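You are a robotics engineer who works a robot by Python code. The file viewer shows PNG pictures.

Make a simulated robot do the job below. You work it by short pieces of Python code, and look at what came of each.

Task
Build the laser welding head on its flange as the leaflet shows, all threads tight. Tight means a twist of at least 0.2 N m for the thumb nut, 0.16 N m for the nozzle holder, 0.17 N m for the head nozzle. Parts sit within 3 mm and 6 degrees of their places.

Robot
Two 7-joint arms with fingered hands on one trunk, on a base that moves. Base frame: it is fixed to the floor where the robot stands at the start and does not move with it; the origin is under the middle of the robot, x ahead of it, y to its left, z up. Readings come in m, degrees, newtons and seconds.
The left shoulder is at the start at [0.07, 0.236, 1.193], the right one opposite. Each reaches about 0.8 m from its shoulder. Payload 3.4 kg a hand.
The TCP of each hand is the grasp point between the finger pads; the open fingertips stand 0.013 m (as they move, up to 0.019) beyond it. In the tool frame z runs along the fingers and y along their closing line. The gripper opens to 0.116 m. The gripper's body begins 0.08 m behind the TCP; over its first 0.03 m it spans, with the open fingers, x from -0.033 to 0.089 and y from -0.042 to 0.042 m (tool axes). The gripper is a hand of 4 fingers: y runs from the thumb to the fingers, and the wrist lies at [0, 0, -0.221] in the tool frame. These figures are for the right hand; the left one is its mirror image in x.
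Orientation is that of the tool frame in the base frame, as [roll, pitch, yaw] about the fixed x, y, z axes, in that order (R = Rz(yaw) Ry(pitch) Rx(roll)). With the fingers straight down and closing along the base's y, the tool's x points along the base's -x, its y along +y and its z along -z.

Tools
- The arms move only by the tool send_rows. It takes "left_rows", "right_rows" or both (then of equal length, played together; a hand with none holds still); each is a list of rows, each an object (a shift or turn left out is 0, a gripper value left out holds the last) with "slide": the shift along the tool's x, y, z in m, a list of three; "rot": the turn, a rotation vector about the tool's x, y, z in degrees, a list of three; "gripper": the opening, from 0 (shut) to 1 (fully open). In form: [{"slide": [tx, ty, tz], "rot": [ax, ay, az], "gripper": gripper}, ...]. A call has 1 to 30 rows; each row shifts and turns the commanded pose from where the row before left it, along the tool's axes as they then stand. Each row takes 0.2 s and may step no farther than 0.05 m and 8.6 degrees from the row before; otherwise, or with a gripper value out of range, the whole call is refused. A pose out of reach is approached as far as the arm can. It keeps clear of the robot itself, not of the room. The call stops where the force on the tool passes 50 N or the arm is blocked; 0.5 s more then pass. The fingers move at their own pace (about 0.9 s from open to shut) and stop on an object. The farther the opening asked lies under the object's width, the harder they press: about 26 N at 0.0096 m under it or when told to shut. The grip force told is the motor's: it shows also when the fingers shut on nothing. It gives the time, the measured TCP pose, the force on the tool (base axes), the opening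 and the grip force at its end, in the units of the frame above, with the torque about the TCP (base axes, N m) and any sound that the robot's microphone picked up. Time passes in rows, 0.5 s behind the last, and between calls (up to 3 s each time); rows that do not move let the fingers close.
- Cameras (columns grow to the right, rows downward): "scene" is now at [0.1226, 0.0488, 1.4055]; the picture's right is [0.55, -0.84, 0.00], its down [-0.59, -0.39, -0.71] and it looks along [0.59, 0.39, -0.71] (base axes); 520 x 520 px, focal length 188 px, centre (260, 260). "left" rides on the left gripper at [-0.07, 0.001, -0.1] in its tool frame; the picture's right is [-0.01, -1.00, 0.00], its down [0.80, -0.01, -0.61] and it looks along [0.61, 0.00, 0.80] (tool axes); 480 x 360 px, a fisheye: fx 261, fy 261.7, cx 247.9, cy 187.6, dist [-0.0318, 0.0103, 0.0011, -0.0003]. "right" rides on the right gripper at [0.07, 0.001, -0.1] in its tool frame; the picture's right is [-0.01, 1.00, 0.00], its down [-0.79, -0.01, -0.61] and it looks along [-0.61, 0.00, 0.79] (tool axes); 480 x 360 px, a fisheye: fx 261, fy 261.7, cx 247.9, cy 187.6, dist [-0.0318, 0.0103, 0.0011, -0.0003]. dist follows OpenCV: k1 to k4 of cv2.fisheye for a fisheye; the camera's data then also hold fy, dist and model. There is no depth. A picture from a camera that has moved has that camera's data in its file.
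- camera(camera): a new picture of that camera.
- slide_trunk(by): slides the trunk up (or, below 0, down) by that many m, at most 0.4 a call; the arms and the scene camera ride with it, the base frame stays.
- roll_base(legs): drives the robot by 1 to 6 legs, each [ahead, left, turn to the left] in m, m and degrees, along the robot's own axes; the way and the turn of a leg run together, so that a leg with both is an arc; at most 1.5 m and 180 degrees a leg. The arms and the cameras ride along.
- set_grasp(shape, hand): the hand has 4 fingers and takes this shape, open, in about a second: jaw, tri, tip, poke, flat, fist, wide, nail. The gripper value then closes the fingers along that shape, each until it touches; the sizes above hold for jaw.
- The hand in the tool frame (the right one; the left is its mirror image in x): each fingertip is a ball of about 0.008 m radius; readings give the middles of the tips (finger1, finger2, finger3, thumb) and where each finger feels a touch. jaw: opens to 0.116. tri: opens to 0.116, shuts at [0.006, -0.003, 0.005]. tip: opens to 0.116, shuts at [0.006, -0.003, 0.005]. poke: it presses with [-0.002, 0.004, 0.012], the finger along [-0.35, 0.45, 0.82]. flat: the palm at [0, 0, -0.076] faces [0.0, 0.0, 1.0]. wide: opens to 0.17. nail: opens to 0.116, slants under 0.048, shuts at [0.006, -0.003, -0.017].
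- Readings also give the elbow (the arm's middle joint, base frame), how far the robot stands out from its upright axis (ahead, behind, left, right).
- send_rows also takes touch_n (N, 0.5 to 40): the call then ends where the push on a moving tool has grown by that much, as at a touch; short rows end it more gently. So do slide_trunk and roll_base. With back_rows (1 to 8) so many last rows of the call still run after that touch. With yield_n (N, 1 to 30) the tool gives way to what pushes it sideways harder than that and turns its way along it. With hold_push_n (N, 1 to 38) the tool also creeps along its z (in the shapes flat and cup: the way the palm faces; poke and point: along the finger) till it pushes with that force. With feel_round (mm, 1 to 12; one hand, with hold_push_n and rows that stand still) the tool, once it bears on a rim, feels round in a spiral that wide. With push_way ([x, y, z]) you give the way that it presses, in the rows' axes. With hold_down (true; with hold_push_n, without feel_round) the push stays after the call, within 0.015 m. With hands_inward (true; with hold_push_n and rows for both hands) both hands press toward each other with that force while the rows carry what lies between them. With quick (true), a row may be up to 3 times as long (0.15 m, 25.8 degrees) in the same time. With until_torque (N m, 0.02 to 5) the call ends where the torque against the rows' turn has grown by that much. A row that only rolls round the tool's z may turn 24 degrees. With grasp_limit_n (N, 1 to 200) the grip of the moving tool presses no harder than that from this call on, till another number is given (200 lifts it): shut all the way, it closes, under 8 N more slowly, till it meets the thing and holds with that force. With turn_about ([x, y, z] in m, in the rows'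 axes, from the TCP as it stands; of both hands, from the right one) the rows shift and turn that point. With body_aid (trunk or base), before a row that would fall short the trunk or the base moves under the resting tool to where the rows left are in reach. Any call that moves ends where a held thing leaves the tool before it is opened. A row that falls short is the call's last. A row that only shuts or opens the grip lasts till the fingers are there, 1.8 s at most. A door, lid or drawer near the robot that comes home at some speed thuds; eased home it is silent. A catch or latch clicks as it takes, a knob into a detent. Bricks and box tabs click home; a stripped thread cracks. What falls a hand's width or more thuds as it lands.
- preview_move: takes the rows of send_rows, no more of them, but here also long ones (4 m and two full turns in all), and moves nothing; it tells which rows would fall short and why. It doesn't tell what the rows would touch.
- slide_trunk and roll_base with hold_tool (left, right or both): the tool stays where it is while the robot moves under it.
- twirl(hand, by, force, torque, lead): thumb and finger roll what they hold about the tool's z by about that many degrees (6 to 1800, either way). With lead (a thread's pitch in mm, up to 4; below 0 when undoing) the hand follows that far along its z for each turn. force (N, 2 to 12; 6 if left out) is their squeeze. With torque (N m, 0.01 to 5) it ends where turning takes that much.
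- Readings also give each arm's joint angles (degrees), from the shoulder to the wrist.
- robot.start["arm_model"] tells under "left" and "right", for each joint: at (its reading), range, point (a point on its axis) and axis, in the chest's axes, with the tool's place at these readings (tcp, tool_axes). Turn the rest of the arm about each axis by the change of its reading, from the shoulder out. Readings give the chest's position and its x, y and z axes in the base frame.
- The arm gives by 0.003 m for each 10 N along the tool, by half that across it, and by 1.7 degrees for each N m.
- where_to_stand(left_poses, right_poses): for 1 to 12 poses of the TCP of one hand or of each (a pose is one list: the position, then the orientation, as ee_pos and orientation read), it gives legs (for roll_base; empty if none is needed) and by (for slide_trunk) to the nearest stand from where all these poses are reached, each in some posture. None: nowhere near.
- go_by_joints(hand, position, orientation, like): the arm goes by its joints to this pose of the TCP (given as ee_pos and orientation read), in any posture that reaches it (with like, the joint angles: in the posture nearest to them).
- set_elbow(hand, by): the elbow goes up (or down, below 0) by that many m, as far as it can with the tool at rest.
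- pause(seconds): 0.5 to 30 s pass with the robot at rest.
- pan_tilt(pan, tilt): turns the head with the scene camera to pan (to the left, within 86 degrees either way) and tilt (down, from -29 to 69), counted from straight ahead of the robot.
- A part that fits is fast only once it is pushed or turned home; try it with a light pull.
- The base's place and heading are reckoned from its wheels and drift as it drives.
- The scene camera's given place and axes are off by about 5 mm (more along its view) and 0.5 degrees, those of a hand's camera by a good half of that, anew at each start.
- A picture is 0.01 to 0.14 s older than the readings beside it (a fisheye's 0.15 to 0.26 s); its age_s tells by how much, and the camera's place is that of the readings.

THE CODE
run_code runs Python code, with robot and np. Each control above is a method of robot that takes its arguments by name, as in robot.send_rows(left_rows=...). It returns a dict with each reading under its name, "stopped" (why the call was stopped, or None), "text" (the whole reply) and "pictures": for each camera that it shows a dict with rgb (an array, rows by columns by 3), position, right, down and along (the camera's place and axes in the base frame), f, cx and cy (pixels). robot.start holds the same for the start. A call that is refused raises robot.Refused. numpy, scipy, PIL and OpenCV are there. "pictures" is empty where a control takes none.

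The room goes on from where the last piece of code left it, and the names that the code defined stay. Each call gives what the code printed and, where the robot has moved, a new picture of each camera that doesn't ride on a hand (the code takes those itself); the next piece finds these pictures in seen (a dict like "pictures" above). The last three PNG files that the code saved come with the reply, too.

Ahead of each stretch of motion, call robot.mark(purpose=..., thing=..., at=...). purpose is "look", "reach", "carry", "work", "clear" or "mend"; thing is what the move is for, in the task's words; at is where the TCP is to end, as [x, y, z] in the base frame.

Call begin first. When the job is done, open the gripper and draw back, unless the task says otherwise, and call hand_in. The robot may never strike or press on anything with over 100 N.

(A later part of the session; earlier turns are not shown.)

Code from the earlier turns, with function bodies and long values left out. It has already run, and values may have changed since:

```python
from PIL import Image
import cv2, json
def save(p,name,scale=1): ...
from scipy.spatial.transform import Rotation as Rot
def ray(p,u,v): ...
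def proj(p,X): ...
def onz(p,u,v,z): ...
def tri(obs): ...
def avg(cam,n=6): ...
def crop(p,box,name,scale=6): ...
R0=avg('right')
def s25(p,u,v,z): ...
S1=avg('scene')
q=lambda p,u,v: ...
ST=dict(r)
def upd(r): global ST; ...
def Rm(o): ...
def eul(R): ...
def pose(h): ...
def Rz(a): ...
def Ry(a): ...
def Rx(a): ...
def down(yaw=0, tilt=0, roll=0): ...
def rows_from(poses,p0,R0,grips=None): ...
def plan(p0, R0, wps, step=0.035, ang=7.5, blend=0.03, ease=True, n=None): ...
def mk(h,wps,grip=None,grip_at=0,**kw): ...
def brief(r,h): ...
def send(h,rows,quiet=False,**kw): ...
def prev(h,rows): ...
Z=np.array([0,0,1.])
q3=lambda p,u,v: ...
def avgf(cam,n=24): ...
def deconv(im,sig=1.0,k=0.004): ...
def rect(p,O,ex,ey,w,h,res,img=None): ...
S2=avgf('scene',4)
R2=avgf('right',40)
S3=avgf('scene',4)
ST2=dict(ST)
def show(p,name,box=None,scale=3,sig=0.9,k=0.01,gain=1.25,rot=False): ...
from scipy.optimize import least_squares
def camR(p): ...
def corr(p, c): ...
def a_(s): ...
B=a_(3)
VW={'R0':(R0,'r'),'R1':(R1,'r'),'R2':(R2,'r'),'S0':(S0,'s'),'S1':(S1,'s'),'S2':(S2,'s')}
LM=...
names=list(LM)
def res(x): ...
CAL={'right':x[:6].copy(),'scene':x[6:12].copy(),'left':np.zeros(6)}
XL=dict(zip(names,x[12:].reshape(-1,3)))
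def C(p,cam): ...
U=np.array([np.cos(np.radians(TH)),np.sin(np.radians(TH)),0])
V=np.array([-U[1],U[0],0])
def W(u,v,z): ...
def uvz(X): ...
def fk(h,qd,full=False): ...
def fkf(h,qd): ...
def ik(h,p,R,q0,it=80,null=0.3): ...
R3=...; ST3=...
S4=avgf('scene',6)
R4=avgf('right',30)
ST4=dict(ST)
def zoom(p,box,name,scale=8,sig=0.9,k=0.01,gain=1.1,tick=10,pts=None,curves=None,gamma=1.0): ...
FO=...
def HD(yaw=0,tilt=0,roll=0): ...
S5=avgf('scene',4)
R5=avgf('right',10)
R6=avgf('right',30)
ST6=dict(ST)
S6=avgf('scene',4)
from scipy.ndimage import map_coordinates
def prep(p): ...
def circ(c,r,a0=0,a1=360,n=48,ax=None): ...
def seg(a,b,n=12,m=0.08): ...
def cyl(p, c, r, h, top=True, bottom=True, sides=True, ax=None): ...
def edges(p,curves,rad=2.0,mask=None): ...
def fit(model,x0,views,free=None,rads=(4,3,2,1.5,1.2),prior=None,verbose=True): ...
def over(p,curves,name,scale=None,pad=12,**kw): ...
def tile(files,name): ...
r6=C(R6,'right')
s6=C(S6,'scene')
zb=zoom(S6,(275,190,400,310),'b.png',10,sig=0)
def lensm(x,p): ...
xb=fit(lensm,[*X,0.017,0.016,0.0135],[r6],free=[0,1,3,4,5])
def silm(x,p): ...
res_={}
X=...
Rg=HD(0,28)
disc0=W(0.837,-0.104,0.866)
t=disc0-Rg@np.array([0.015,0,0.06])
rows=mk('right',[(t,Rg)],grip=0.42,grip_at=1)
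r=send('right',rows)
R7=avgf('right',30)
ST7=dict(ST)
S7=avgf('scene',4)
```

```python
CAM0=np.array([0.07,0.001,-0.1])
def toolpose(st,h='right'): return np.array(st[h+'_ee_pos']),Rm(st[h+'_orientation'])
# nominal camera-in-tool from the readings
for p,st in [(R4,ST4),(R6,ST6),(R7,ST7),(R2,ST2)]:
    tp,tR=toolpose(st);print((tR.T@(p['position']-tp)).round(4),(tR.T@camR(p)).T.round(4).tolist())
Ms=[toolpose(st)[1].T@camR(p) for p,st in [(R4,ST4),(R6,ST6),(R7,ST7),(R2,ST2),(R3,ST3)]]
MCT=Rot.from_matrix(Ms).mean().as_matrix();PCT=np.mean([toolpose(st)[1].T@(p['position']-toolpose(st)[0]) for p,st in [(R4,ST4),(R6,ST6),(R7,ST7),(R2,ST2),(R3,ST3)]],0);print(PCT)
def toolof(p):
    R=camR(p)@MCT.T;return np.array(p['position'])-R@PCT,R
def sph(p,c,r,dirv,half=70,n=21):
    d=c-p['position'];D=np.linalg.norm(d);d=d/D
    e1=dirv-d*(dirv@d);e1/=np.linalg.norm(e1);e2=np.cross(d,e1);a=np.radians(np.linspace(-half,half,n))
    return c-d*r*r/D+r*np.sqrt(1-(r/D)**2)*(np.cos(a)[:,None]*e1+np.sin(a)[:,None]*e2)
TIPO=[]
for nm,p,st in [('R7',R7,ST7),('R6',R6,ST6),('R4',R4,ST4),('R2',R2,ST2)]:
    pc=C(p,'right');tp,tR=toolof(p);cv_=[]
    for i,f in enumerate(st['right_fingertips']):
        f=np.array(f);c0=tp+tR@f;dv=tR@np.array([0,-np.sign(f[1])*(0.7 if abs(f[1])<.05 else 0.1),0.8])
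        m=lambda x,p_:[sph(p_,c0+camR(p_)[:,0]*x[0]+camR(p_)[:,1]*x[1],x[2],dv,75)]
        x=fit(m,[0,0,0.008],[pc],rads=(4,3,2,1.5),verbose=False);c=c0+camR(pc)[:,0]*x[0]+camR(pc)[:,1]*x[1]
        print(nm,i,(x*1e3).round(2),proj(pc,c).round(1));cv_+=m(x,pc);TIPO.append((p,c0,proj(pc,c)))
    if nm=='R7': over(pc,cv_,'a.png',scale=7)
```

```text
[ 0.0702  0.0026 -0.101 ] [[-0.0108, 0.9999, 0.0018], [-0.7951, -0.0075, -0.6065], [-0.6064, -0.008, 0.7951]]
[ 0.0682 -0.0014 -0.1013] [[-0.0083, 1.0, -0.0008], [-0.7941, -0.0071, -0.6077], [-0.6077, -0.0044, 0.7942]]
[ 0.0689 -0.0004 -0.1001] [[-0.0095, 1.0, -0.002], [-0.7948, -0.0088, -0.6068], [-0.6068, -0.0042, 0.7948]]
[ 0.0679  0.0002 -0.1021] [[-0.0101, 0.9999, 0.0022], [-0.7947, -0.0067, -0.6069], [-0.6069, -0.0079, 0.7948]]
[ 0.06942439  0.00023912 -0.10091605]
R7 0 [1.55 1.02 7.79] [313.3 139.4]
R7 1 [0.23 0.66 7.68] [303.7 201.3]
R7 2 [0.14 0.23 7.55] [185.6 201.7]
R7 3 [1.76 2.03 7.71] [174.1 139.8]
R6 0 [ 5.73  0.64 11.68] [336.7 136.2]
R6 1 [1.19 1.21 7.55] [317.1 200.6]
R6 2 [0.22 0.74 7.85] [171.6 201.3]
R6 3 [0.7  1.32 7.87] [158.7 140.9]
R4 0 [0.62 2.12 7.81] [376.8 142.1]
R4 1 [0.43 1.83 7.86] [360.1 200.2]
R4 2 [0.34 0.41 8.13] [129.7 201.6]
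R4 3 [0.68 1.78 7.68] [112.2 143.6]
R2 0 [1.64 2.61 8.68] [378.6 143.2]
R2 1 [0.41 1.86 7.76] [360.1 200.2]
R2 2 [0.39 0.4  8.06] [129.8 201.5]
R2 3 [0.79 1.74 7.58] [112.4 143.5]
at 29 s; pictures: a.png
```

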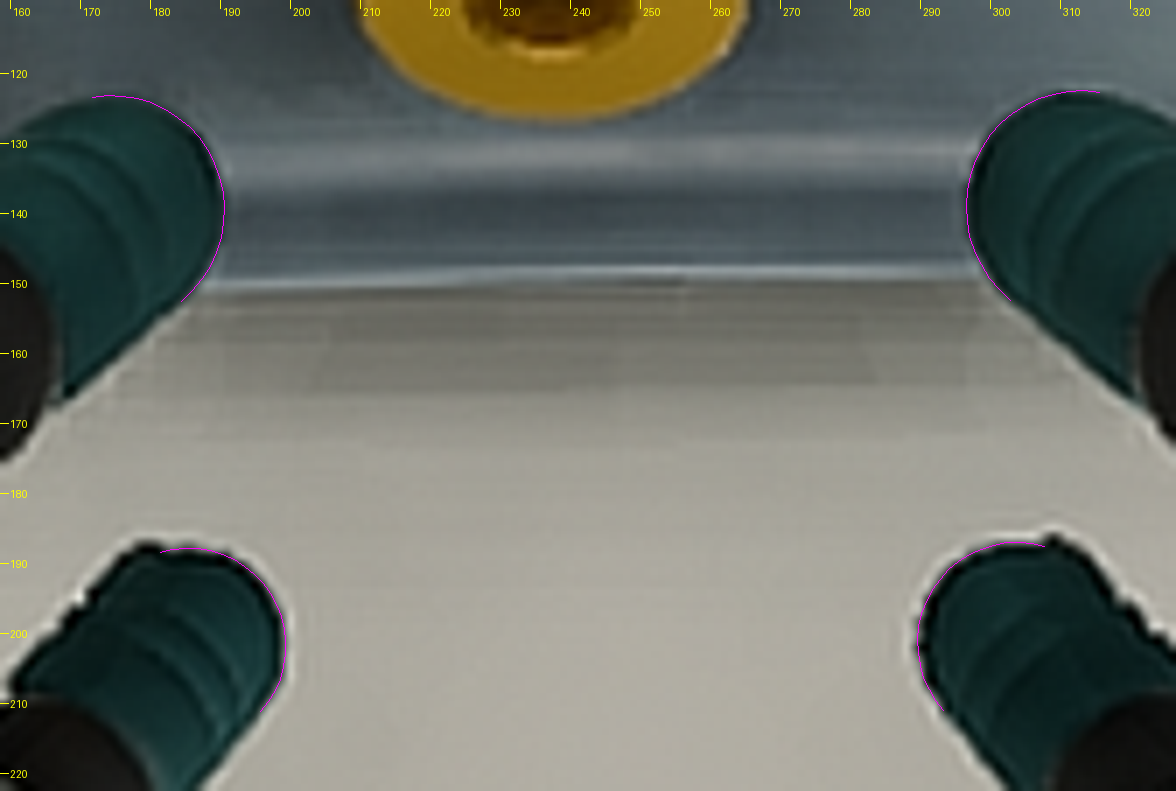

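```python
for p in (R4,R5): print(p['position'],p['along'],p['right'])
for p in (S4,S5,S6,S7): print(p['position'],p['along'],p['right'])
for p in (S1,S2,S3): print(p['position'],p['along'],p['right'])
g=lambda p:cv2.cvtColor(p['f32'],cv2.COLOR_RGB2GRAY)
print(cv2.phaseCorrelate(g(R4)[120:250,180:310],g(R5)[120:250,180:310]))
for a,b in ((S4,S5),(S5,S6),(S6,S7)): print(cv2.phaseCorrelate(g(a)[230:330,220:320],g(b)[230:330,220:320]),proj(b,W(.65,.25,.86))-proj(a,W(.65,.25,.86)))
print(proj(R5,W(.67,.57,.89))-proj(R4,W(.67,.57,.89)))
rr=robot.camera(camera='right');print(rr['text'],rr['taken'])
```

```text
[0.4444 0.5117 1.1801] [ 0.1295  0.5982 -0.7909] [-9.774e-01  2.117e-01  1.000e-04]
[0.4444 0.5117 1.1801] [ 0.1295  0.5981 -0.7909] [-9.774e-01  2.117e-01  1.000e-04]
[0.1416 0.3614 1.3983] [ 0.6151  0.1853 -0.7664] [ 2.890e-01 -9.573e-01  5.000e-04]
[0.1416 0.3614 1.3983] [ 0.615   0.1852 -0.7664] [ 2.889e-01 -9.574e-01  5.000e-04]
[0.1416 0.3594 1.3999] [ 0.6151  0.1863 -0.7661] [ 2.888e-01 -9.574e-01 -9.000e-04]
[0.1419 0.359  1.3986] [ 0.6149  0.1865 -0.7663] [ 0.2889 -0.9574 -0.0012]
[ 0.1379 -0.0285  1.4203] [ 0.7681 -0.2811 -0.5754] [-0.3421 -0.9397  0.0023]
[ 0.1382 -0.0307  1.4196] [ 0.7679 -0.2803 -0.576 ] [-3.422e-01 -9.396e-01  9.000e-04]
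[ 0.1386 -0.03    1.4223] [ 0.7678 -0.2805 -0.576 ] [-0.3422 -0.9396  0.0015]
((0.4455921601521311, 0.5717667389259731), 1.0034816270208162)
((-0.11169940706198389, -0.07647910343635544), 0.977361496925354) [-0.01203076 -0.02403137]
((-0.26728940061668993, 0.15327947641742412), 0.9329553922653199) [-0.36985286  0.23195678]
((0.12470807739465783, -0.10611297902916306), 0.98613371219635) [-0.04960366 -0.23262126]
[0.00053179 0.00010908]
taken
at 29 s; pictures: none, as the robot has not moved
```

```python
PAIRS=[(R0,robot.start),(R2,ST2),(R3,ST3),(R4,ST4),(R6,ST6),(R7,ST7)]
def refresh():
    global MCT,PCT
    MCT=Rot.from_matrix([toolpose(st)[1].T@camR(p) for p,st in PAIRS]).mean().as_matrix()
    PCT=np.array([0.07,0.0008,-0.1002])
refresh();print(MCT.T.round(4))
def topm(x,p): return [circ(W(*x[:3]),x[3])]
def topfit(p,uv,z,r,rads=(3,2,1.5,1.2)):
    X=uvz(onz(p,*uv,z));x=fit(topm,[*X,r],[p],free=[0,1,3],rads=rads,verbose=False);return x,proj(p,W(*x[:3]))
r7=C(R7,'right')
OB={}
for n,p,P_,uv,z,rr in [('nutA',r6,R6,(632,426),.869,.012),('nutB',r6,R6,(779,470),.869,.012),('nutA',r7,R7,(1201,127),.869,.012),('nutB',r7,R7,(1344,255),.869,.012),('disc',r7,R7,(715,323),.872,.017)]:
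    x,c=topfit(p,B(*uv),z,rr);print(n,x.round(4),c.round(2));OB.setdefault(n,[]).append((P_,'r',c))
    over(p,topm(x,p),f't{len(OB[n])}{n}.png',scale=6)
tile(['t1nutA.png','t1nutB.png','t2nutA.png','t2nutB.png','t1disc.png'],'a.png')
OB['disc']+= [(R6,'r',np.array(B(449,547))),(S6,'s',np.array(zb(835,445)))]
for n,a,b in [('nutA',None,(666,554)),('nutB',None,(520,515)),('noztip',(977,168),(480,735)),('fitR',(1188,65),(346,826)),('fitB',(1322,104),(199,827)),('fitG',(1251,319),(166,659)),('holder',(1213,237),(320,684)),('whitehole',(833,41),(611,813)),('whiteC',(841,143),(581,750))]:
    OB.setdefault(n,[]).append((S6,'s',np.array(zb(*b))))
    if a: OB[n].append((R6,'r',np.array(B(*a))))
za4=lambda x,y:(175+x/8-.5,120+y/8-.5);zb4=lambda x,y:(150+x/16-.5,225+y/16-.5)
for n,(a,b) in FO.items():
    if n!='rodR1': OB['F'+n]=[(R4,'r',np.array(za4(*a))),(S4,'s',np.array(zb4(*b)))]
for n in names:
    if n!='c13': OB['old'+n]=[(VW[v][0],VW[v][1],np.array(uv)) for v,uv in LM[n].items()]
def tipnom(st,i):
    y=st['right_finger_gap']/2+0.008;return np.array([[.019,y,.005],[-.019,y,.005],[-.019,-y,.005],[.019,-y,.005]][i])
TIPS=[]
for k,(p,st) in enumerate([(R7,ST7),(R6,ST6)]):
    for i in range(4):
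        if (k,i)!=(1,0): tp,tR=toolof(p);TIPS.append((p,tipnom(st,i),TIPO[4*k+i][2]))
def BA(verbose=True):
    ns=list(OB);X0=np.array([tri([(C(p,'right' if k=='r' else 'scene'),*uv) for p,k,uv in OB[n]])[0] for n in ns])
    def res(x):
        c={'r':x[:6],'s':x[6:12]};X=x[12:].reshape(-1,3);out=[];cache={}
        def cc(p,k):
            if id(p) not in cache: cache[id(p)]=corr(p,c[k])
            return cache[id(p)]
        for i,n in enumerate(ns):
            for p,k,uv in OB[n]: out+=list((proj(cc(p,k),X[i])-uv)/(0.6 if n.startswith('old') else 0.35))
        for p,f,uv in TIPS:
            tp,tR=toolof(p);out+=list((proj(cc(p,'r'),tp+tR@f)-uv)/1.0)
        return np.r_[out,x[:3]/0.003,x[3:6]/0.006,x[6:9]/0.006,x[9:12]/0.01]
    s=least_squares(res,np.r_[CAL['right'],CAL['scene'],X0.ravel()],loss='soft_l1',x_scale='jac');x=s.x
    cov=np.linalg.inv(s.jac.T@s.jac);sd=np.sqrt(np.diag(cov))
    CAL['right']=x[:6].copy();CAL['scene']=x[6:12].copy()
    print('rms',np.sqrt(np.mean(s.fun**2)).round(2),'right',(x[:3]*1e3).round(2),np.degrees(x[3:6]).round(3),'sd',(sd[:3]*1e3).round(2),np.degrees(sd[3:6]).round(3),'scene',(x[6:9]*1e3).round(1),np.degrees(x[9:12]).round(2))
    XX=dict(zip(ns,x[12:].reshape(-1,3)))
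    if verbose:
        for n in ns:
            if not n.startswith('old'): print(n,uvz(XX[n]).round(4),[np.round(proj(C(p,'right' if k=='r' else 'scene'),XX[n])-uv,1).tolist() for p,k,uv in OB[n]])
        print([np.round(proj(C(p,'right'),toolof(p)[0]+toolof(p)[1]@f)-uv,1).tolist() for p,f,uv in TIPS])
    return XX
XX=BA()
r7=C(R7,'right');X=uvz(XX['disc'])
xd=fit(lambda x,p:cyl(p,W(*x[:3]),x[3],x[4]),[*X,0.017,0.016],[r7],free=[0,1,3,4],rads=(2,1.5,1.2));print(xd)
over(r7,cyl(r7,W(*xd[:3]),xd[3],xd[4]),'b.png')
```

```text
[[-9.300e-03  1.000e+00  3.000e-04]
 [-7.947e-01 -7.200e-03 -6.070e-01]
 [-6.070e-01 -5.900e-03  7.947e-01]]
nutA [ 0.7782 -0.0183  0.869   0.0129] [210.18 141.91]
nutB [0.8015 0.0353 0.869  0.0128] [259.59 157.08]
nutA [ 0.778  -0.0181  0.869   0.0129] [400.71  42.98]
nutB [0.801  0.0358 0.869  0.0131] [448.34  86.16]
disc [ 0.8384 -0.1075  0.872   0.018 ] [237.25 109.17]
rms 0.46 right [ 0.92 -1.34 -1.91] [-0.229  0.425  0.175] sd [0.32 0.33 0.62] [0.094 0.085 0.099] scene [-2.  -6.4  2.9] [0.49 0.31 0.45]
nutA [ 0.777  -0.0195  0.869 ] [[0.0, -0.2], [-0.0, 0.1], [0.1, -0.0]]
nutB [0.7998 0.0341 0.8694] [[-0.0, -0.3], [-0.0, 0.1], [0.0, -0.1]]
disc [ 0.842  -0.109   0.8677] [[0.0, -0.0], [-0.0, 0.1], [-0.1, 0.1]]
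noztip [0.6706 0.0836 0.8863] [[-0.1, -0.3], [-0.0, -0.1]]
fitR [0.6289 0.1389 0.8884] [[-0.1, -0.3], [-0.0, -0.1]]
fitB [0.6279 0.1888 0.8884] [[-0.0, -0.1], [-0.0, -0.0]]
fitG [0.7083 0.191  0.8869] [[-0.1, -0.5], [-0.0, -0.1]]
holder [0.6703 0.1451 0.913 ] [[0.0, 0.0], [0.0, 0.0]]
whitehole [0.6386 0.0436 0.881 ] [[-0.1, -0.1], [-0.0, -0.0]]
whiteC [0.6678 0.047  0.8809] [[-0.2, -0.3], [-0.0, -0.1]]
Fgreen [0.6454 0.5173 0.8762] [[0.0, 0.0], [0.1, 0.1]]
Fblue [0.7233 0.6283 0.8773] [[0.0, -0.0], [-0.1, -0.1]]
FrodR0 [0.6721 0.5412 0.8946] [[0.0, 0.0], [0.0, 0.0]]
FrodL0 [0.6727 0.6071 0.8945] [[0.0, 0.1], [0.1, 0.1]]
FrodL1 [0.6732 0.6075 1.0016] [[0.0, -0.0], [-0.0, -0.0]]
FbossFR [0.6457 0.5341 0.8926] [[0.0, 0.0], [0.0, 0.0]]
FbossFL [0.6457 0.6156 0.8943] [[-0.0, -0.1], [-0.2, -0.2]]
FbossBR [0.696  0.5306 0.8977] [[0.0, 0.0], [0.0, 0.0]]
FplFR [0.6248 0.4982 0.881 ] [[-0.0, -0.0], [-0.0, -0.0]]
FplFL [0.628  0.6482 0.8758] [[0.0, 0.2], [0.3, 0.3]]
FplBL [0.7478 0.6472 0.8755] [[0.0, -0.0], [-0.0, -0.1]]
FsockFL [0.7101 0.5878 0.9005] [[0.0, -0.1], [-0.1, -0.1]]
[[-0.3, -1.1], [-0.0, -0.2], [-0.1, 0.5], [-0.1, 0.1], [-0.1, 0.3], [0.8, 0.9], [0.1, -0.1]]
  med|res| 0.13 n 85 / 87
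[ 0.84205281 -0.10901593  0.86768008  0.01854828  0.0160651 ]
at 29 s; pictures: t1disc.png, a.png, b.png
```

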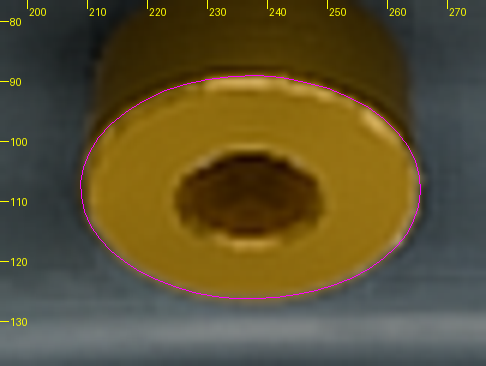

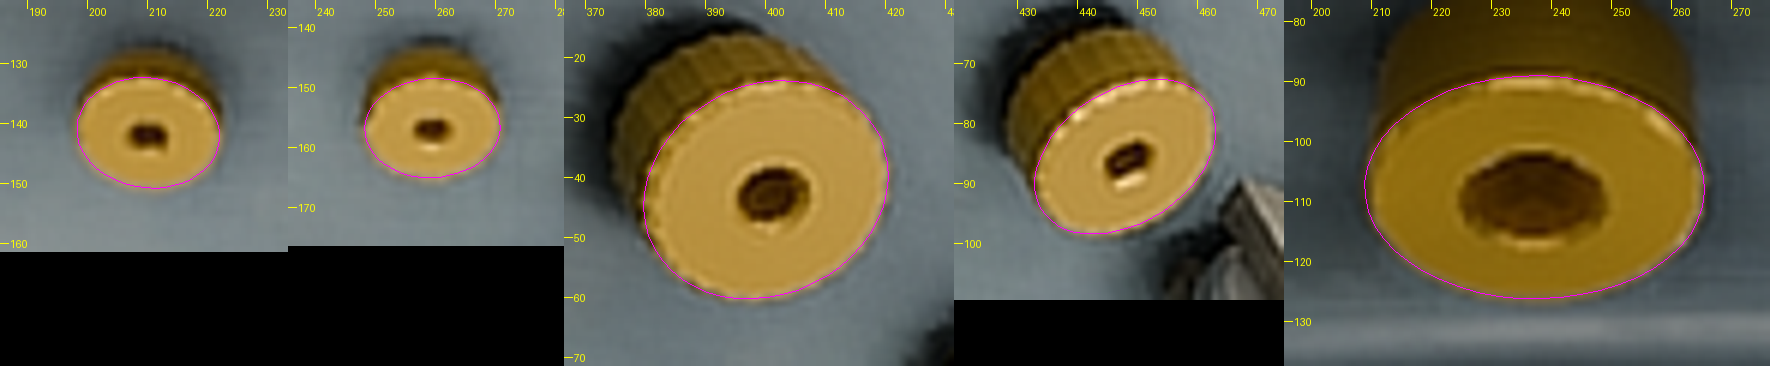

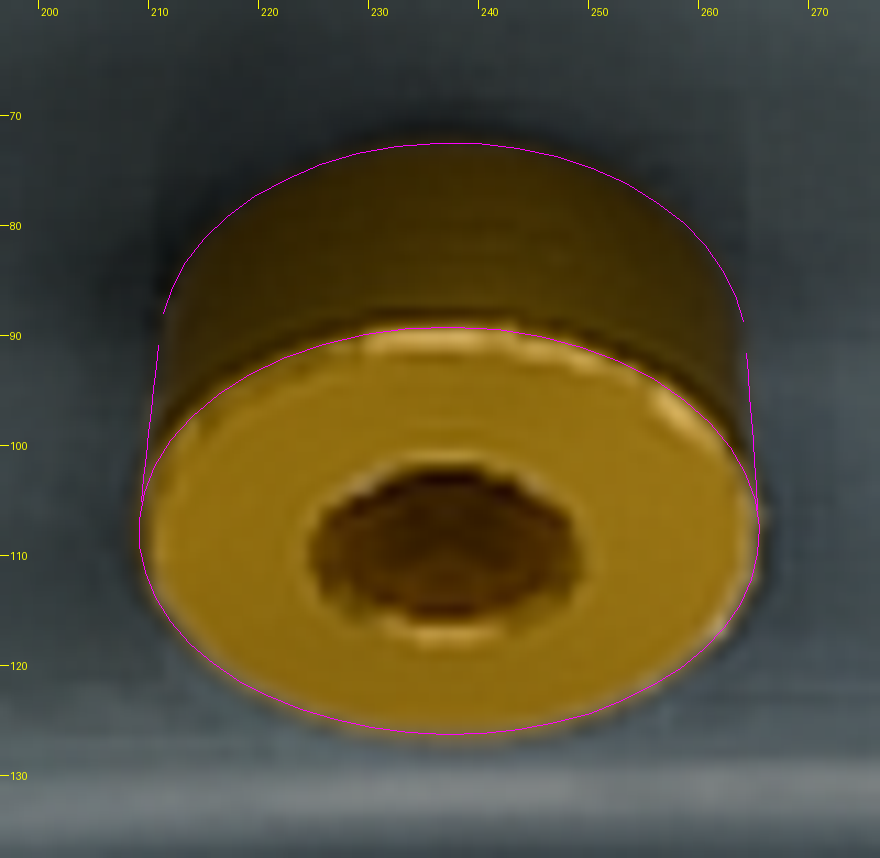

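```python
def pose(h='right'):
    if h=='right': return toolof(robot.camera(camera='right')['pictures']['right'])
    return np.array(ST[h+'_ee_pos']),Rm(ST[h+'_orientation'])
LOG=[]
def snap(n=20):
    p=avgf('right',n);p['st']=dict(ST);PAIRS.append((p,p['st']));LOG.append(p);q_=C(p,'right');q_['raw']=p;return q_
FAR=np.array([-0.019,0,0.005]);NEAR=np.array([0.019,0,0.005]);MID=np.array([0,0,0.005])
def tcp_for(X,R,off): return np.asarray(X)-R@off
def at(off=MID):
    p,R=pose();return uvz(p+R@off)
def hd_of(R):
    x=-R[:,0];return np.degrees(np.arctan2(x@V,x@U)),np.degrees(np.arcsin(x[2])),np.degrees(np.arcsin(R[2,1]))
def go(wps,grip=None,grip_at=0,check=True,sk={},**kw):
    rows=mk('right',wps,grip=grip,grip_at=grip_at,**kw)
    if check:
        o=robot.preview_move(right_rows=rows[:30])['text']
        if 'every row is in reach' not in o: print('NOT MOVED:',o);return None
    r=send('right',rows,**sk);p,R=pose()
    print('   n',len(rows),'tcp uvz',uvz(p).round(4),'err mm',(uvz(p-wps[-1][0])*1e3).round(1),'hd',np.round(hd_of(R),2),'tips',r['right_fingertips'])
    return r
Rg=HD(0,4)
go([(tcp_for(W(0.839,-0.108,0.897),Rg,FAR),Rg)],grip=0.44)
r8=snap();show(r8,'a.png',gain=1.1)
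```

```text
t=30.7 stop=None pos=[0.8147, 0.1321, 0.8998] ori=[180.0, 4.2, -163.4] F=[0.0, 0.0, -0.4] T=[-0.03, 0.04, -0.03] gap=0.0506 gf=0.1 J=[114.0, 114.7, -110.8, 58.3, 81.3, -81.7, -94.0] elb=[0.4931, 0.0879, 1.151]
   right joints allow a turn about the tool's z of : [270.0, -70.0]
   n 5 tcp uvz [ 0.8177 -0.1059  0.9   ] err mm [-2.   2.1 -0.7] hd [0.11 4.11 0.06] tips [[0.0197, 0.0339, 0.0037], [-0.0194, 0.034, 0.0039], [-0.0196, -0.0325, 0.0037], [0.0192, -0.0324, 0.0048]]
at 31 s; pictures: scene, a.png
```

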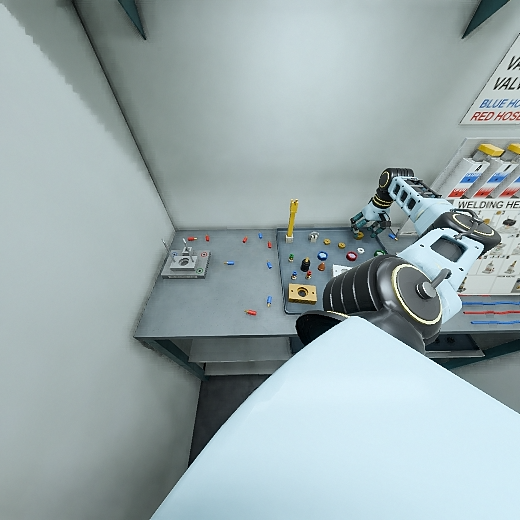

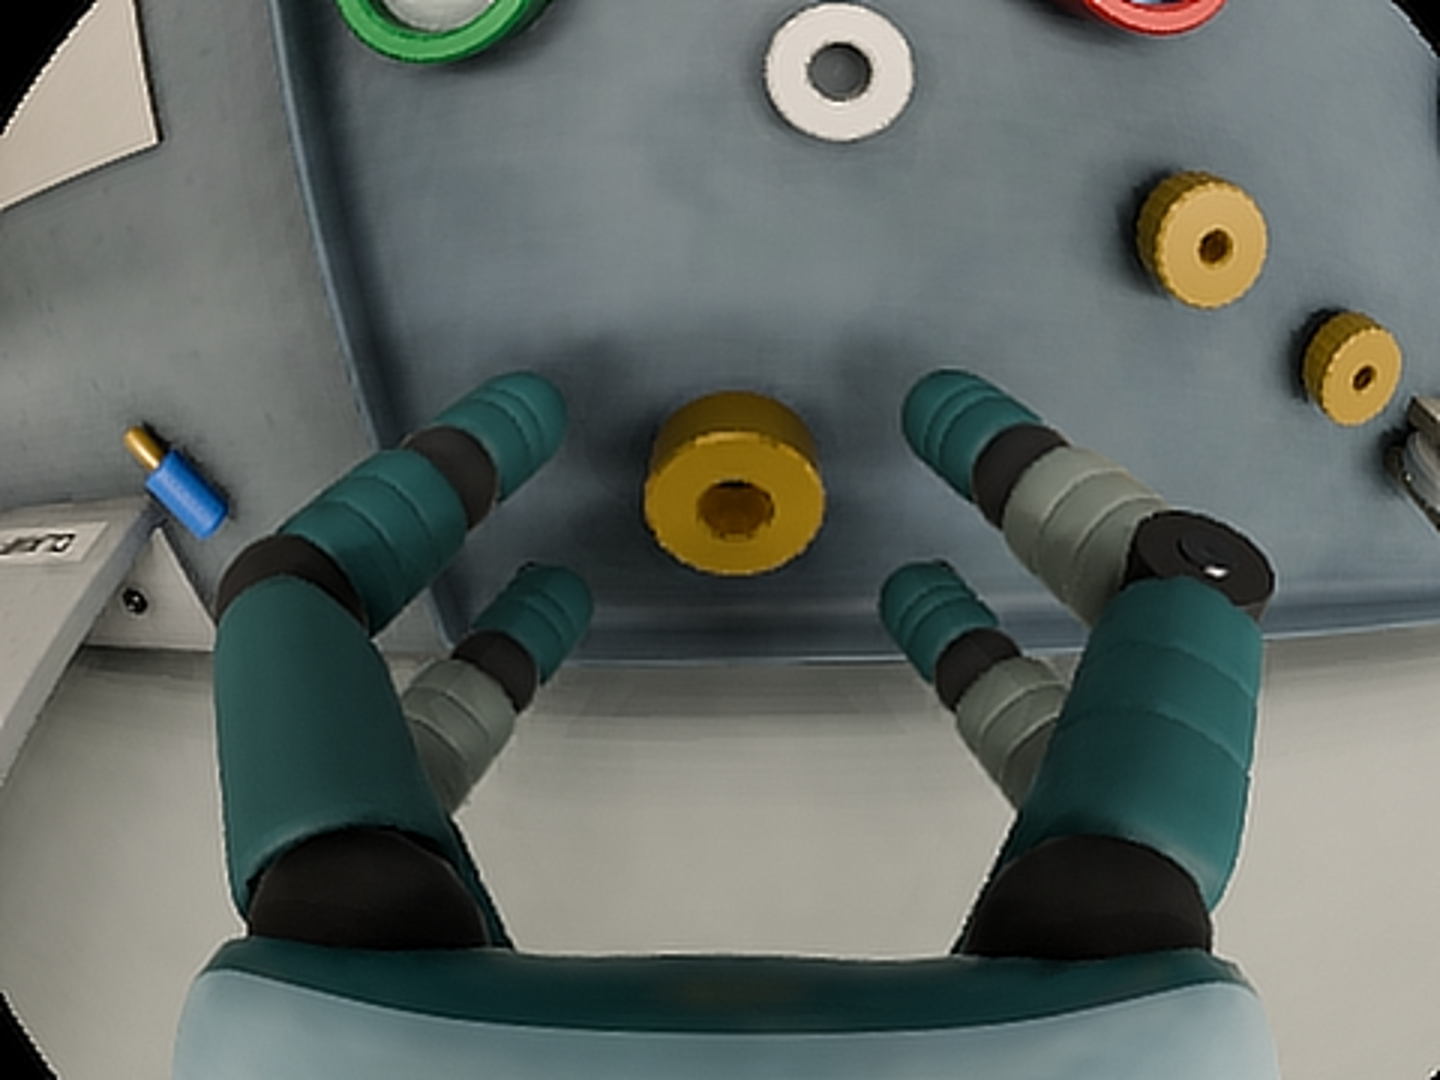

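```python
for n,uv,z,rr in [('nutA',(1212,243),.869,.013),('nutB',(1360,373),.869,.013),('disc',(734,503),.870,.018),('ring',(839,71),.864,.013)]:
    x,c=topfit(r8,B(*uv),z,rr);print(n,x.round(4),c.round(2));OB.setdefault(n,[]).append((r8['raw'],'r',c))
OB['disc']=[o for o in OB['disc'] if o[0] is not R6]
x,c=topfit(C(R6,'right'),B(437,373),.864,.013);OB['ring'].append((R6,'r',c));OB['ring'].append((S6,'s',np.array(zb(858,603))))
XX=BA(False)
for n in ('nutA','nutB','disc','ring'): print(n,uvz(XX[n]).round(4),[np.round(proj(C(p,'right' if k=='r' else 'scene'),XX[n])-uv,1).tolist() for p,k,uv in OB[n]])
r8=C(r8['raw'],'right')|{'raw':r8['raw']};X=uvz(XX['disc'])
xd=fit(lambda x,p:cyl(p,W(*x[:3]),x[3],x[4]),[*X,0.018,0.016],[r8],free=[0,1,3,4],rads=(2,1.5,1.2));print(xd)
over(r8,cyl(r8,W(*xd[:3]),xd[3],xd[4]),'b.png')
print(ST['text'])
```

```text
nutA [ 0.7729 -0.0157  0.869   0.0128] [404.16  81.71]
nutB [0.796  0.0383 0.869  0.013 ] [453.91 125.68]
disc [ 0.8351 -0.1059  0.87    0.0182] [244.35 168.91]
ring [ 0.7505 -0.088   0.864   0.0119] [279.6   23.54]
rms 1.74 right [ 1.36 -0.84 -3.76] [-0.155  0.282  0.333] sd [0.41 0.33 0.64] [0.092 0.076 0.099] scene [-2.2 -6.6  2. ] [0.52 0.41 0.54]
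nutA [ 0.7714 -0.0188  0.8754] [[-0.1, -0.2], [7.0, -0.2], [0.4, -0.2], [-0.4, 0.8]]
nutB [0.7941 0.0336 0.8748] [[-0.0, -0.7], [5.0, -0.1], [0.4, -0.1], [-0.5, 0.6]]
disc [ 0.8276 -0.1059  0.8801] [[4.0, -0.1], [1.0, 0.2], [-0.5, 0.1]]
ring [ 0.7493 -0.0879  0.8683] [[-0.0, -0.0], [0.0, 0.1], [-0.1, 0.1]]
code22:20: RuntimeWarning: invalid value encountered in arccos
  w=np.degrees(np.arccos(r/D))
  med|res| 0.11 n 83 / 87
[ 0.82751516 -0.10566412  0.88012245  0.01693114  0.0148383 ]
time: 30.7
left_ee_pos: [-0.134, 0.5432, 0.4304]
left_orientation: [179.9, 20.0, -113.1]
left_force: [-0.8, 0.4, -1.4]
left_wrist_torque: [0.02, 0.02, 0.0]
left_finger_gap: 0.0162
left_gripper_force: 0.0
left_shape: jaw
left_fingertips: [[-0.0189, 0.0169, 0.005], [0.0193, 0.0162, 0.0055], [0.0203, -0.0168, 0.0049], [-0.0192, -0.0169, 0.0045]]
left_joint angles: [-21.5, 4.5, -3.3, 43.9, -150.6, 2.4, -113.8]
left_elbow: [-0.1917, 0.3871, 0.9269]
right_ee_pos: [0.8147, 0.1321, 0.8998]
right_orientation: [180.0, 4.2, -163.4]
right_force: [0.0, 0.0, -0.4]
right_wrist_torque: [-0.03, 0.04, -0.03]
right_finger_gap: 0.0506
right_gripper_force: 0.1
right_shape: tip
right_fingertips: [[0.0197, 0.0339, 0.0037], [-0.0194, 0.034, 0.0039], [-0.0196, -0.0325, 0.0037], [0.0192, -0.0324, 0.0048]]
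right_joint angles: [114.0, 114.7, -110.8, 58.3, 81.3, -81.7, -94.0]
right_elbow: [0.4931, 0.0879, 1.151]
right joints allow a turn about the tool's z of: [270.0, -70.0]
trunk travel left (down, up): [-0.7, 0.24]
robot x, y, heading: [0.0421, 0.2892, 66.8]
stands out: [0.263, 0.263, 0.318, 0.833]
chest position: [0.0465, 0.2915, 1.1927]
chest axes: [[0.3937, 0.9193, 0.0], [-0.9193, 0.3937, 0.0017], [0.0016, -0.0007, 1.0]]
head pan, tilt: [-50.0, 50.0]
at 31 s; pictures: b.png
```

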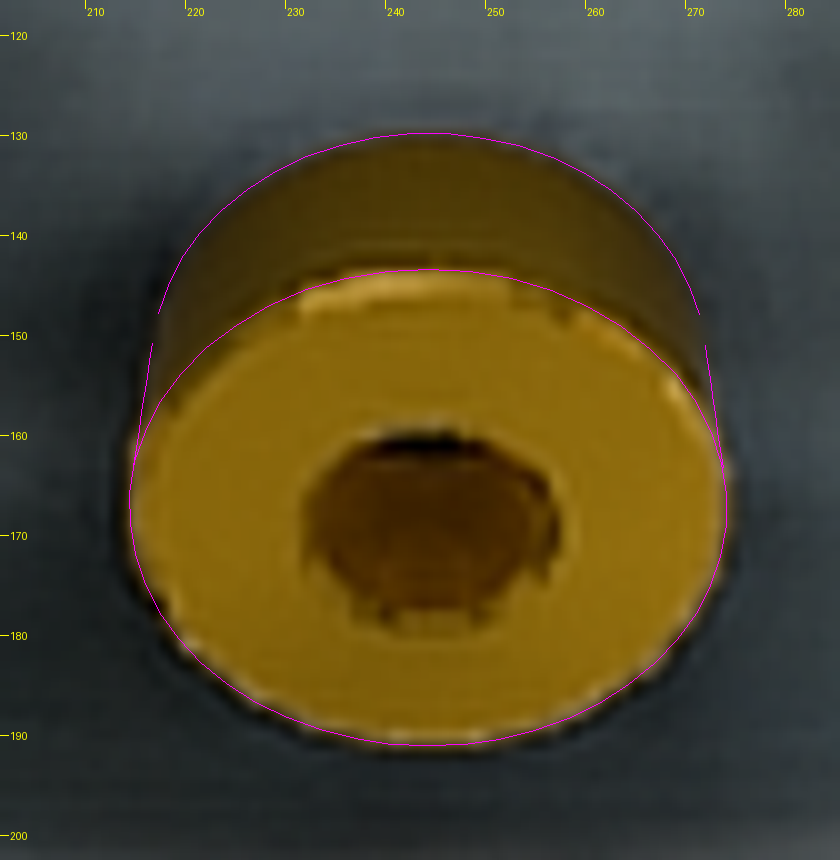

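```python
S8=avgf('scene',6)
def lk(a,b,pts,win=15):
    ga=cv2.cvtColor(a['rgb'],cv2.COLOR_RGB2GRAY);gb=cv2.cvtColor(b['rgb'],cv2.COLOR_RGB2GRAY)
    p1,s,e=cv2.calcOpticalFlowPyrLK(ga,gb,np.float32(pts).reshape(-1,1,2),None,winSize=(win,win),maxLevel=1,criteria=(3,50,0.001));return p1.reshape(-1,2)
pts=np.array([[302,292],[250,312],[268,300],[230,262],[199,270],[305,265],[288,238]],float)
for a,b,nm in ((S5,S6,'5-6'),(S6,S7,'6-7'),(S7,S8,'7-8')):
    m=lk(a,b,pts)-pts;pr=np.array([proj(b,onz(a,*p,.86))-p for p in pts]);print(nm,m.mean(0).round(2),m.std(0).round(2),pr.mean(0).round(2))
for p,st in PAIRS:
    tp,tR=toolof(p);a,b=toolpose(st);print((uvz(a-tp)*1e3).round(1),np.degrees(Rot.from_matrix(b@tR.T).as_rotvec()).round(2),end=' | ')
    cp=np.array(st['chest position']);ca=np.array(st['chest axes']).T;f,fR,_,_=fkf('right',st['right_joint angles']);print('fk-cam',(uvz(cp+ca@f-tp)*1e3).round(1),np.degrees(Rot.from_matrix(ca@fR@tR.T).as_rotvec()).round(2))
print(R7['position'],r8['raw']['position'],robot.camera(camera='right')['pictures']['right']['position'])
za=zoom(S7,(335,195,400,260),'t1.png',11,sig=0,pts=[proj(C(S7,'scene'),toolof(R7)[0]+toolof(R7)[1]@tipnom(ST7,i)) for i in range(4)])
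zb_=zoom(S8,(335,195,400,260),'t2.png',11,sig=0,pts=[proj(C(S8,'scene'),toolof(r8['raw'])[0]+toolof(r8['raw'])[1]@tipnom(ST,i)) for i in range(4)])
tile(['t1.png','t2.png'],'a.png')
```

```text
5-6 [-35.69  10.73] [88.56 16.63] [-0.35  0.22]
6-7 [-0.09 -0.17] [0.07 0.12] [-0.08 -0.22]
7-8 [0.06 0.05] [0.07 0.02] [0.02 0.06]
[-0.   1.7  1. ] [-0.08  0.04 -0.02] | fk-cam [-1.8 -0.3  0.1] [ 0.07 -0.15 -0.05]
[-0.6  0.9 -2.8] [0.06 0.01 0.1 ] | fk-cam [-2.9 -0.9 -0.5] [ 0.21 -0.16 -0.06]
[2.  0.5 0.2] [ 0.09 -0.02 -0.06] | fk-cam [-0.3 -1.3  0.4] [ 0.03 -0.17 -0.09]
[ 1.5 -0.5 -0.7] [0.05 0.07 0.08] | fk-cam [ 2.6 -1.9  0.3] [0.13 0.04 0.08]
[-1.6  2.  -1.5] [-0.07  0.04 -0.07] | fk-cam [ 0.  -0.6 -2.4] [ 0.15  0.02 -0.12]
[-1.   1.  -0.4] [-0.12 -0.04 -0.06] | fk-cam [ 0.3 -0.1 -1.8] [ 0.1   0.07 -0.  ]
[ 1.   1.1 -0.2] [-0.04 -0.1  -0.01] | fk-cam [ 2.2 -1.6 -2.4] [ 0.13  0.02 -0.09]
[0.7149 0.103  0.9834] [0.7401 0.1094 0.9949] [0.7401 0.1094 0.9949]
at 31 s; pictures: t1.png, t2.png, a.png
```

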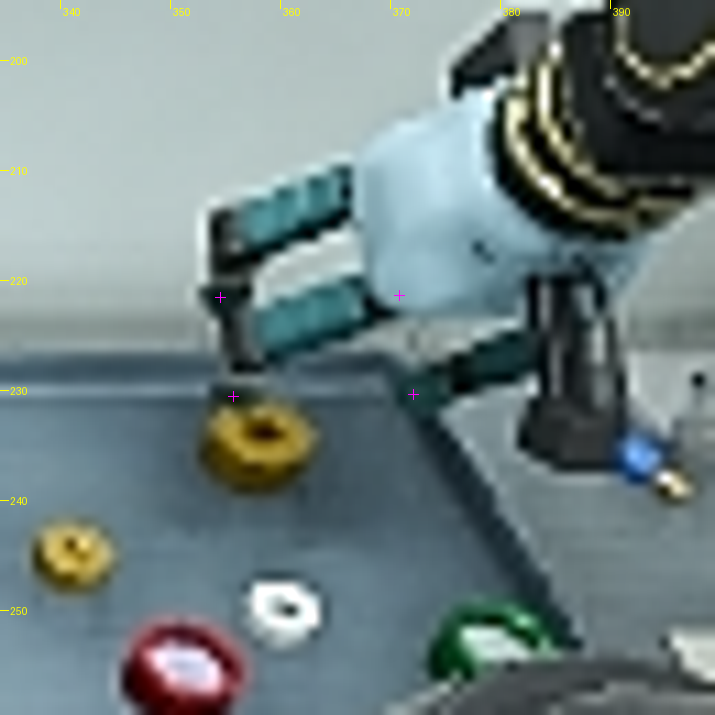

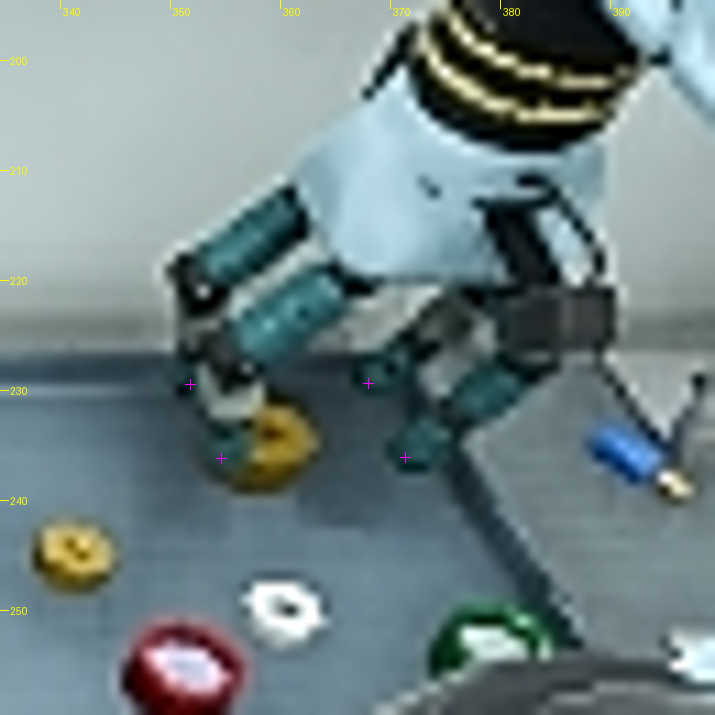

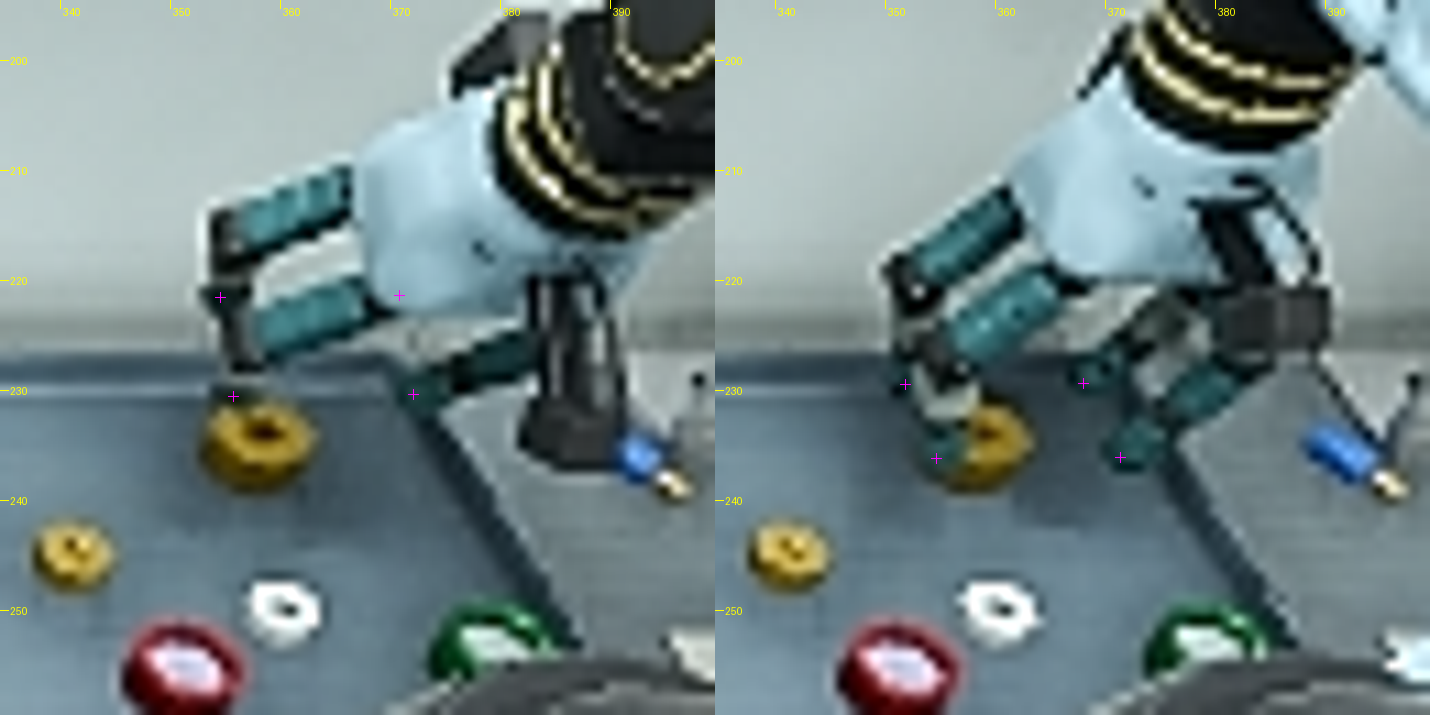

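```python
SZ=[]  # (name, raw view, radius/distance)
def addtop(n,p,uv,z,rr,add=True):
    raw=p.get('raw',p);pc=C(raw,'right');x,c=topfit(pc,uv,z,rr)
    if add:
        OB[n]=[o for o in OB.get(n,[]) if o[0] is not raw]+[(raw,'r',c)]
        SZ.append((n,raw,x[3]/np.linalg.norm(W(*x[:3])-pc['position'])))
    return x
CAL['right']=np.r_[np.array([0.92,-1.34,-1.91])*1e-3,np.radians([-0.229,0.425,0.175])]
R8=r8['raw']
for n,P_,uv,z,rr in [('nutA',R6,(632,426),.869,.013),('nutB',R6,(779,470),.869,.013),('nutA',R7,(1201,127),.869,.013),('nutB',R7,(1344,255),.869,.013),('disc',R7,(715,323),.872,.018),('nutA',R8,(1212,243),.869,.013),('nutB',R8,(1360,373),.869,.013),('disc',R8,(734,503),.871,.018),('ring',R8,(839,71),.864,.012)]:
    addtop(n,P_,B(*uv),z,rr)
VOFF={}
def CV(p):
    raw=p.get('raw',p);q_=C(raw,'right');o=VOFF.get(id(raw))
    if o is not None:
        q_['position']=q_['position']+o[:3];N=Rot.from_rotvec(o[3:]).as_matrix()@camR(q_);q_['right'],q_['down'],q_['along']=N.T
    q_['raw']=raw;return q_
def BA(show_=(),):
    ns=[n for n in OB if len(OB[n])>1];X0=np.array([tri([(C(p,'right' if k=='r' else 'scene'),*uv) for p,k,uv in OB[n]])[0] for n in ns])
    vs={}
    for n in ns:
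        for p,k,uv in OB[n]:
            if k=='r': vs[id(p)]=p
    vid=list(vs);nv=len(vid);sn=sorted({s[0] for s in SZ if s[0] in ns});o1=12+6*nv;o2=o1+3*len(ns)
    r0_=[np.mean([s[2]*np.linalg.norm(X0[ns.index(n)]-s[1]['position']) for s in SZ if s[0]==n]) for n in sn]
    def res(x):
        c={'r':x[:6],'s':x[6:12]};off=x[12:o1].reshape(-1,6);X=x[o1:o2].reshape(-1,3);out=[];cache={}
        def cc(p,k):
            if id(p) not in cache:
                q_=corr(p,c[k])
                if k=='r':
                    o=off[vid.index(id(p))];q_['position']=q_['position']+o[:3];N=Rot.from_rotvec(o[3:]).as_matrix()@np.array([q_['right'],q_['down'],q_['along']]).T;q_['right'],q_['down'],q_['along']=N.T
                cache[id(p)]=q_
            return cache[id(p)]
        for i,n in enumerate(ns):
            for p,k,uv in OB[n]: out+=list((proj(cc(p,k),X[i])-uv)/(0.6 if n.startswith('old') else 0.3))
        for n,p,rho in SZ:
            if n in ns: out.append((x[o2+sn.index(n)]/np.linalg.norm(X[ns.index(n)]-cc(p,'r')['position'])-rho)*261/0.15)
        for p,f,uv in TIPS:
            tp,tR=toolof(p);out+=list((proj(corr(p,c['r']),tp+tR@f)-uv)/0.7)
        return np.r_[out,x[:3]/0.003,x[3:6]/0.006,x[6:9]/0.006,x[9:12]/0.01,off[:,:3].ravel()/0.0012,off[:,3:].ravel()/0.0012]
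    s=least_squares(res,np.r_[CAL['right'],CAL['scene'],np.zeros(6*nv),X0.ravel(),r0_],loss='soft_l1',f_scale=2,x_scale='jac');x=s.x
    sd=np.sqrt(np.diag(np.linalg.inv(s.jac.T@s.jac)))
    CAL['right']=x[:6].copy();CAL['scene']=x[6:12].copy()
    for i,v in enumerate(vid): VOFF[v]=x[12+6*i:18+6*i].copy()
    print('rms',np.sqrt(np.mean(s.fun**2)).round(2),'right',(x[:3]*1e3).round(2),np.degrees(x[3:6]).round(3),'sd',(sd[:3]*1e3).round(2),np.degrees(sd[3:6]).round(3),'scene',(x[6:9]*1e3).round(1),np.degrees(x[9:12]).round(2))
    print('offsets',[(uvz(VOFF[v][:3])*1e3).round(1).tolist() for v in vid]);print('radii',dict(zip(sn,(x[o2:]*1e3).round(2))))
    XX=dict(zip(ns,x[o1:o2].reshape(-1,3)))
    for n in show_: print(n,uvz(XX[n]).round(4),[np.round(proj(CV(p) if k=='r' else C(p,'scene'),XX[n])-uv,1).tolist() for p,k,uv in OB[n]])
    return XX
XX=BA(('nutA','nutB','disc','ring','FrodR0','FrodL0','FrodL1'))
print([np.round(proj(C(p,'right'),toolof(p)[0]+toolof(p)[1]@f)-uv,1).tolist() for p,f,uv in TIPS])
print(uvz(toolof(R8)[0]+VOFF[id(R8)][:3]),uvz(toolof(R7)[0]+VOFF[id(R7)][:3]))
```

```text
rms 0.44 right [ 1.13 -1.11 -1.96] [-0.127  0.355 -0.035] sd [0.36 0.37 0.47] [0.15  0.132 0.111] scene [-2.5 -6.2  2.9] [0.42 0.38 0.45]
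offsets [[-1.0, 0.3, -0.7], [-1.7, 1.6, 0.2], [2.2, -1.8, -0.3], [-0.3, 0.1, -0.4], [-0.1, 0.2, 0.7], [-0.5, 0.0, 0.0], [0.9, -0.5, 0.6]]
radii {'disc': np.float64(17.99), 'nutA': np.float64(12.72), 'nutB': np.float64(12.82), 'ring': np.float64(12.0)}
nutA [ 0.7743 -0.019   0.8703] [[0.1, -0.1], [0.1, 0.0], [0.1, 0.0], [-0.2, -0.0]]
nutB [0.7969 0.0341 0.8703] [[0.1, -0.1], [-0.0, -0.1], [0.1, 0.1], [-0.1, -0.0]]
disc [ 0.836  -0.1075  0.8715] [[0.2, 0.1], [-0.2, -0.1], [0.2, 0.1]]
ring [ 0.7527 -0.0899  0.8626] [[0.0, 0.1], [-0.1, 0.2], [-0.0, -0.0]]
FrodR0 [0.6721 0.5413 0.8932] [[0.0, 0.0], [0.0, 0.0]]
FrodL0 [0.6724 0.6069 0.8934] [[0.0, 0.1], [0.1, 0.1]]
FrodL1 [0.6724 0.607  1.0011] [[0.0, -0.0], [-0.0, -0.0]]
[[-0.3, -0.9], [-0.1, 0.1], [-0.2, 0.3], [-0.0, -0.2], [-0.2, 0.6], [0.7, 0.7], [0.3, -0.4]]
[ 0.81985015 -0.10760601  0.89971288] [ 0.82189149 -0.10307651  0.92793482]
at 31 s; pictures: none, as the robot has not moved
```

```python
EST={'p':toolof(R8)[0]+VOFF[id(R8)][:3],'R':toolof(R8)[1],'var':0.0005**2}
def pose(h='right'):
    if h=='right': return EST['p'].copy(),EST['R'].copy()
    return np.array(ST[h+'_ee_pos']),Rm(ST[h+'_orientation'])
def meas():
    a,Ra=toolof(robot.camera(camera='right')['pictures']['right']);b,Rb=toolpose(ST)
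    return (a+b)/2,Rot.from_matrix([Ra,Rb]).mean().as_matrix()
def track(rows,r,reset=False):
    p,R=pose();L=0
    for row in rows:
        s=np.array(row.get('slide',[0,0,0]));p=p+R@s;L+=np.linalg.norm(s);R=R@Rot.from_rotvec(np.radians(row.get('rot',[0,0,0]))).as_matrix()
    m,Rm_=meas();inn=m-p;rin=Rot.from_matrix(Rm_@R.T).as_rotvec()
    v=EST['var']+0.0001**2+(0.002*L)**2
    if reset or r['stopped'] or np.linalg.norm(inn)>0.004: v=1.0
    k=v/(v+0.00085**2)
    if L==0 and v<1: k=0
    EST['p']=p+k*inn;EST['var']=(1-k)*v
    kr=1.0 if (v>=1 or np.linalg.norm(rin)>0.005) else (0.4 if L>0 else 0)
    EST['R']=Rot.from_rotvec(rin*kr).as_matrix()@R
    return inn
def send(h,rows,quiet=False,reset=False,**kw):
    for i in range(0,len(rows),30):
        r=upd(robot.send_rows(**{h+'_rows':rows[i:i+30]},**kw))
        inn=track(rows[i:i+30],r,reset)
        if r['stopped']: break
    if not quiet:
        print(f"t={r['time']} stop={r['stopped']} F={r['right_force']} T={r['right_wrist_torque']} gap={r['right_finger_gap']} gf={r['right_gripper_force']} J={r['right_joint angles']} elb={uvz(r['right_elbow']).round(2)}")
        print('   n',len(rows),'tcp',uvz(EST['p']).round(4),'inn',(uvz(inn)*1e3).round(1),'hd',np.round(hd_of(EST['R']),2),'tips',(np.array(r['right_fingertips'])*1e3).round(1).tolist())
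        for k in r:
            if k not in robot.start and 'allow' not in k: print('  ',k,':',r[k])
    return r
def go(wps,grip=None,grip_at=0,check=True,sk={},tail=[],**kw):
    rows=mk('right',wps,grip=grip,grip_at=grip_at,**kw)+list(tail)
    if check:
        o=robot.preview_move(right_rows=rows[:30])['text']
        if 'every row is in reach' not in o: print('NOT MOVED:',o);return None
    return send('right',rows,**sk)
def view(raw,tp,tR):
    q_=dict(raw);q_['position']=tp+tR@PCT;q_['right'],q_['down'],q_['along']=(tR@MCT).T
    q_=corr(q_,CAL['right']);q_['raw']=raw;q_['tp']=tp;q_['tR']=tR;return q_
def snap(n=20):
    p=avgf('right',n);p['st']=dict(ST);prep(p);LOG.append(p);p['est']=pose();return view(p,*pose())
G=lambda gap:float(np.clip(gap/0.1156,0,1))
r=go([(tcp_for(W(0.836,-0.1075,0.8672),Rg,FAR),Rg)],step=0.012)
r9=snap();show(r9,'a.png',gain=1.1)
xd=fit(lambda x,p:cyl(p,W(*x[:3]),x[3],x[4]),[0.836,-0.1075,0.8715,0.018,0.016],[r9],free=[0,1,2,4],rads=(3,2,1.5,1.2));print(xd,at(FAR))
```

```text
t=32.0 stop=None F=[-0.2, -0.5, 0.6] T=[0.0, 0.03, -0.01] gap=0.0506 gf=0.1 J=[115.7, 114.8, -117.2, 57.1, 83.3, -77.2, -94.0] elb=[ 0.51 -0.05  1.14]
   n 4 tcp [ 0.8163 -0.1074  0.871 ] inn [-1.3  0.5  0.7] hd [-0.09  4.02  0.01] tips [[19.7, 33.9, 3.7], [-19.4, 34.0, 3.9], [-19.6, -32.5, 3.7], [19.2, -32.4, 4.8]]
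  med|res| 0.13 n 85 / 87
[ 0.83552101 -0.10773689  0.87153146  0.018       0.01555985] [ 0.83564618 -0.10740359  0.86738442]
at 32 s; pictures: scene, a.png
```

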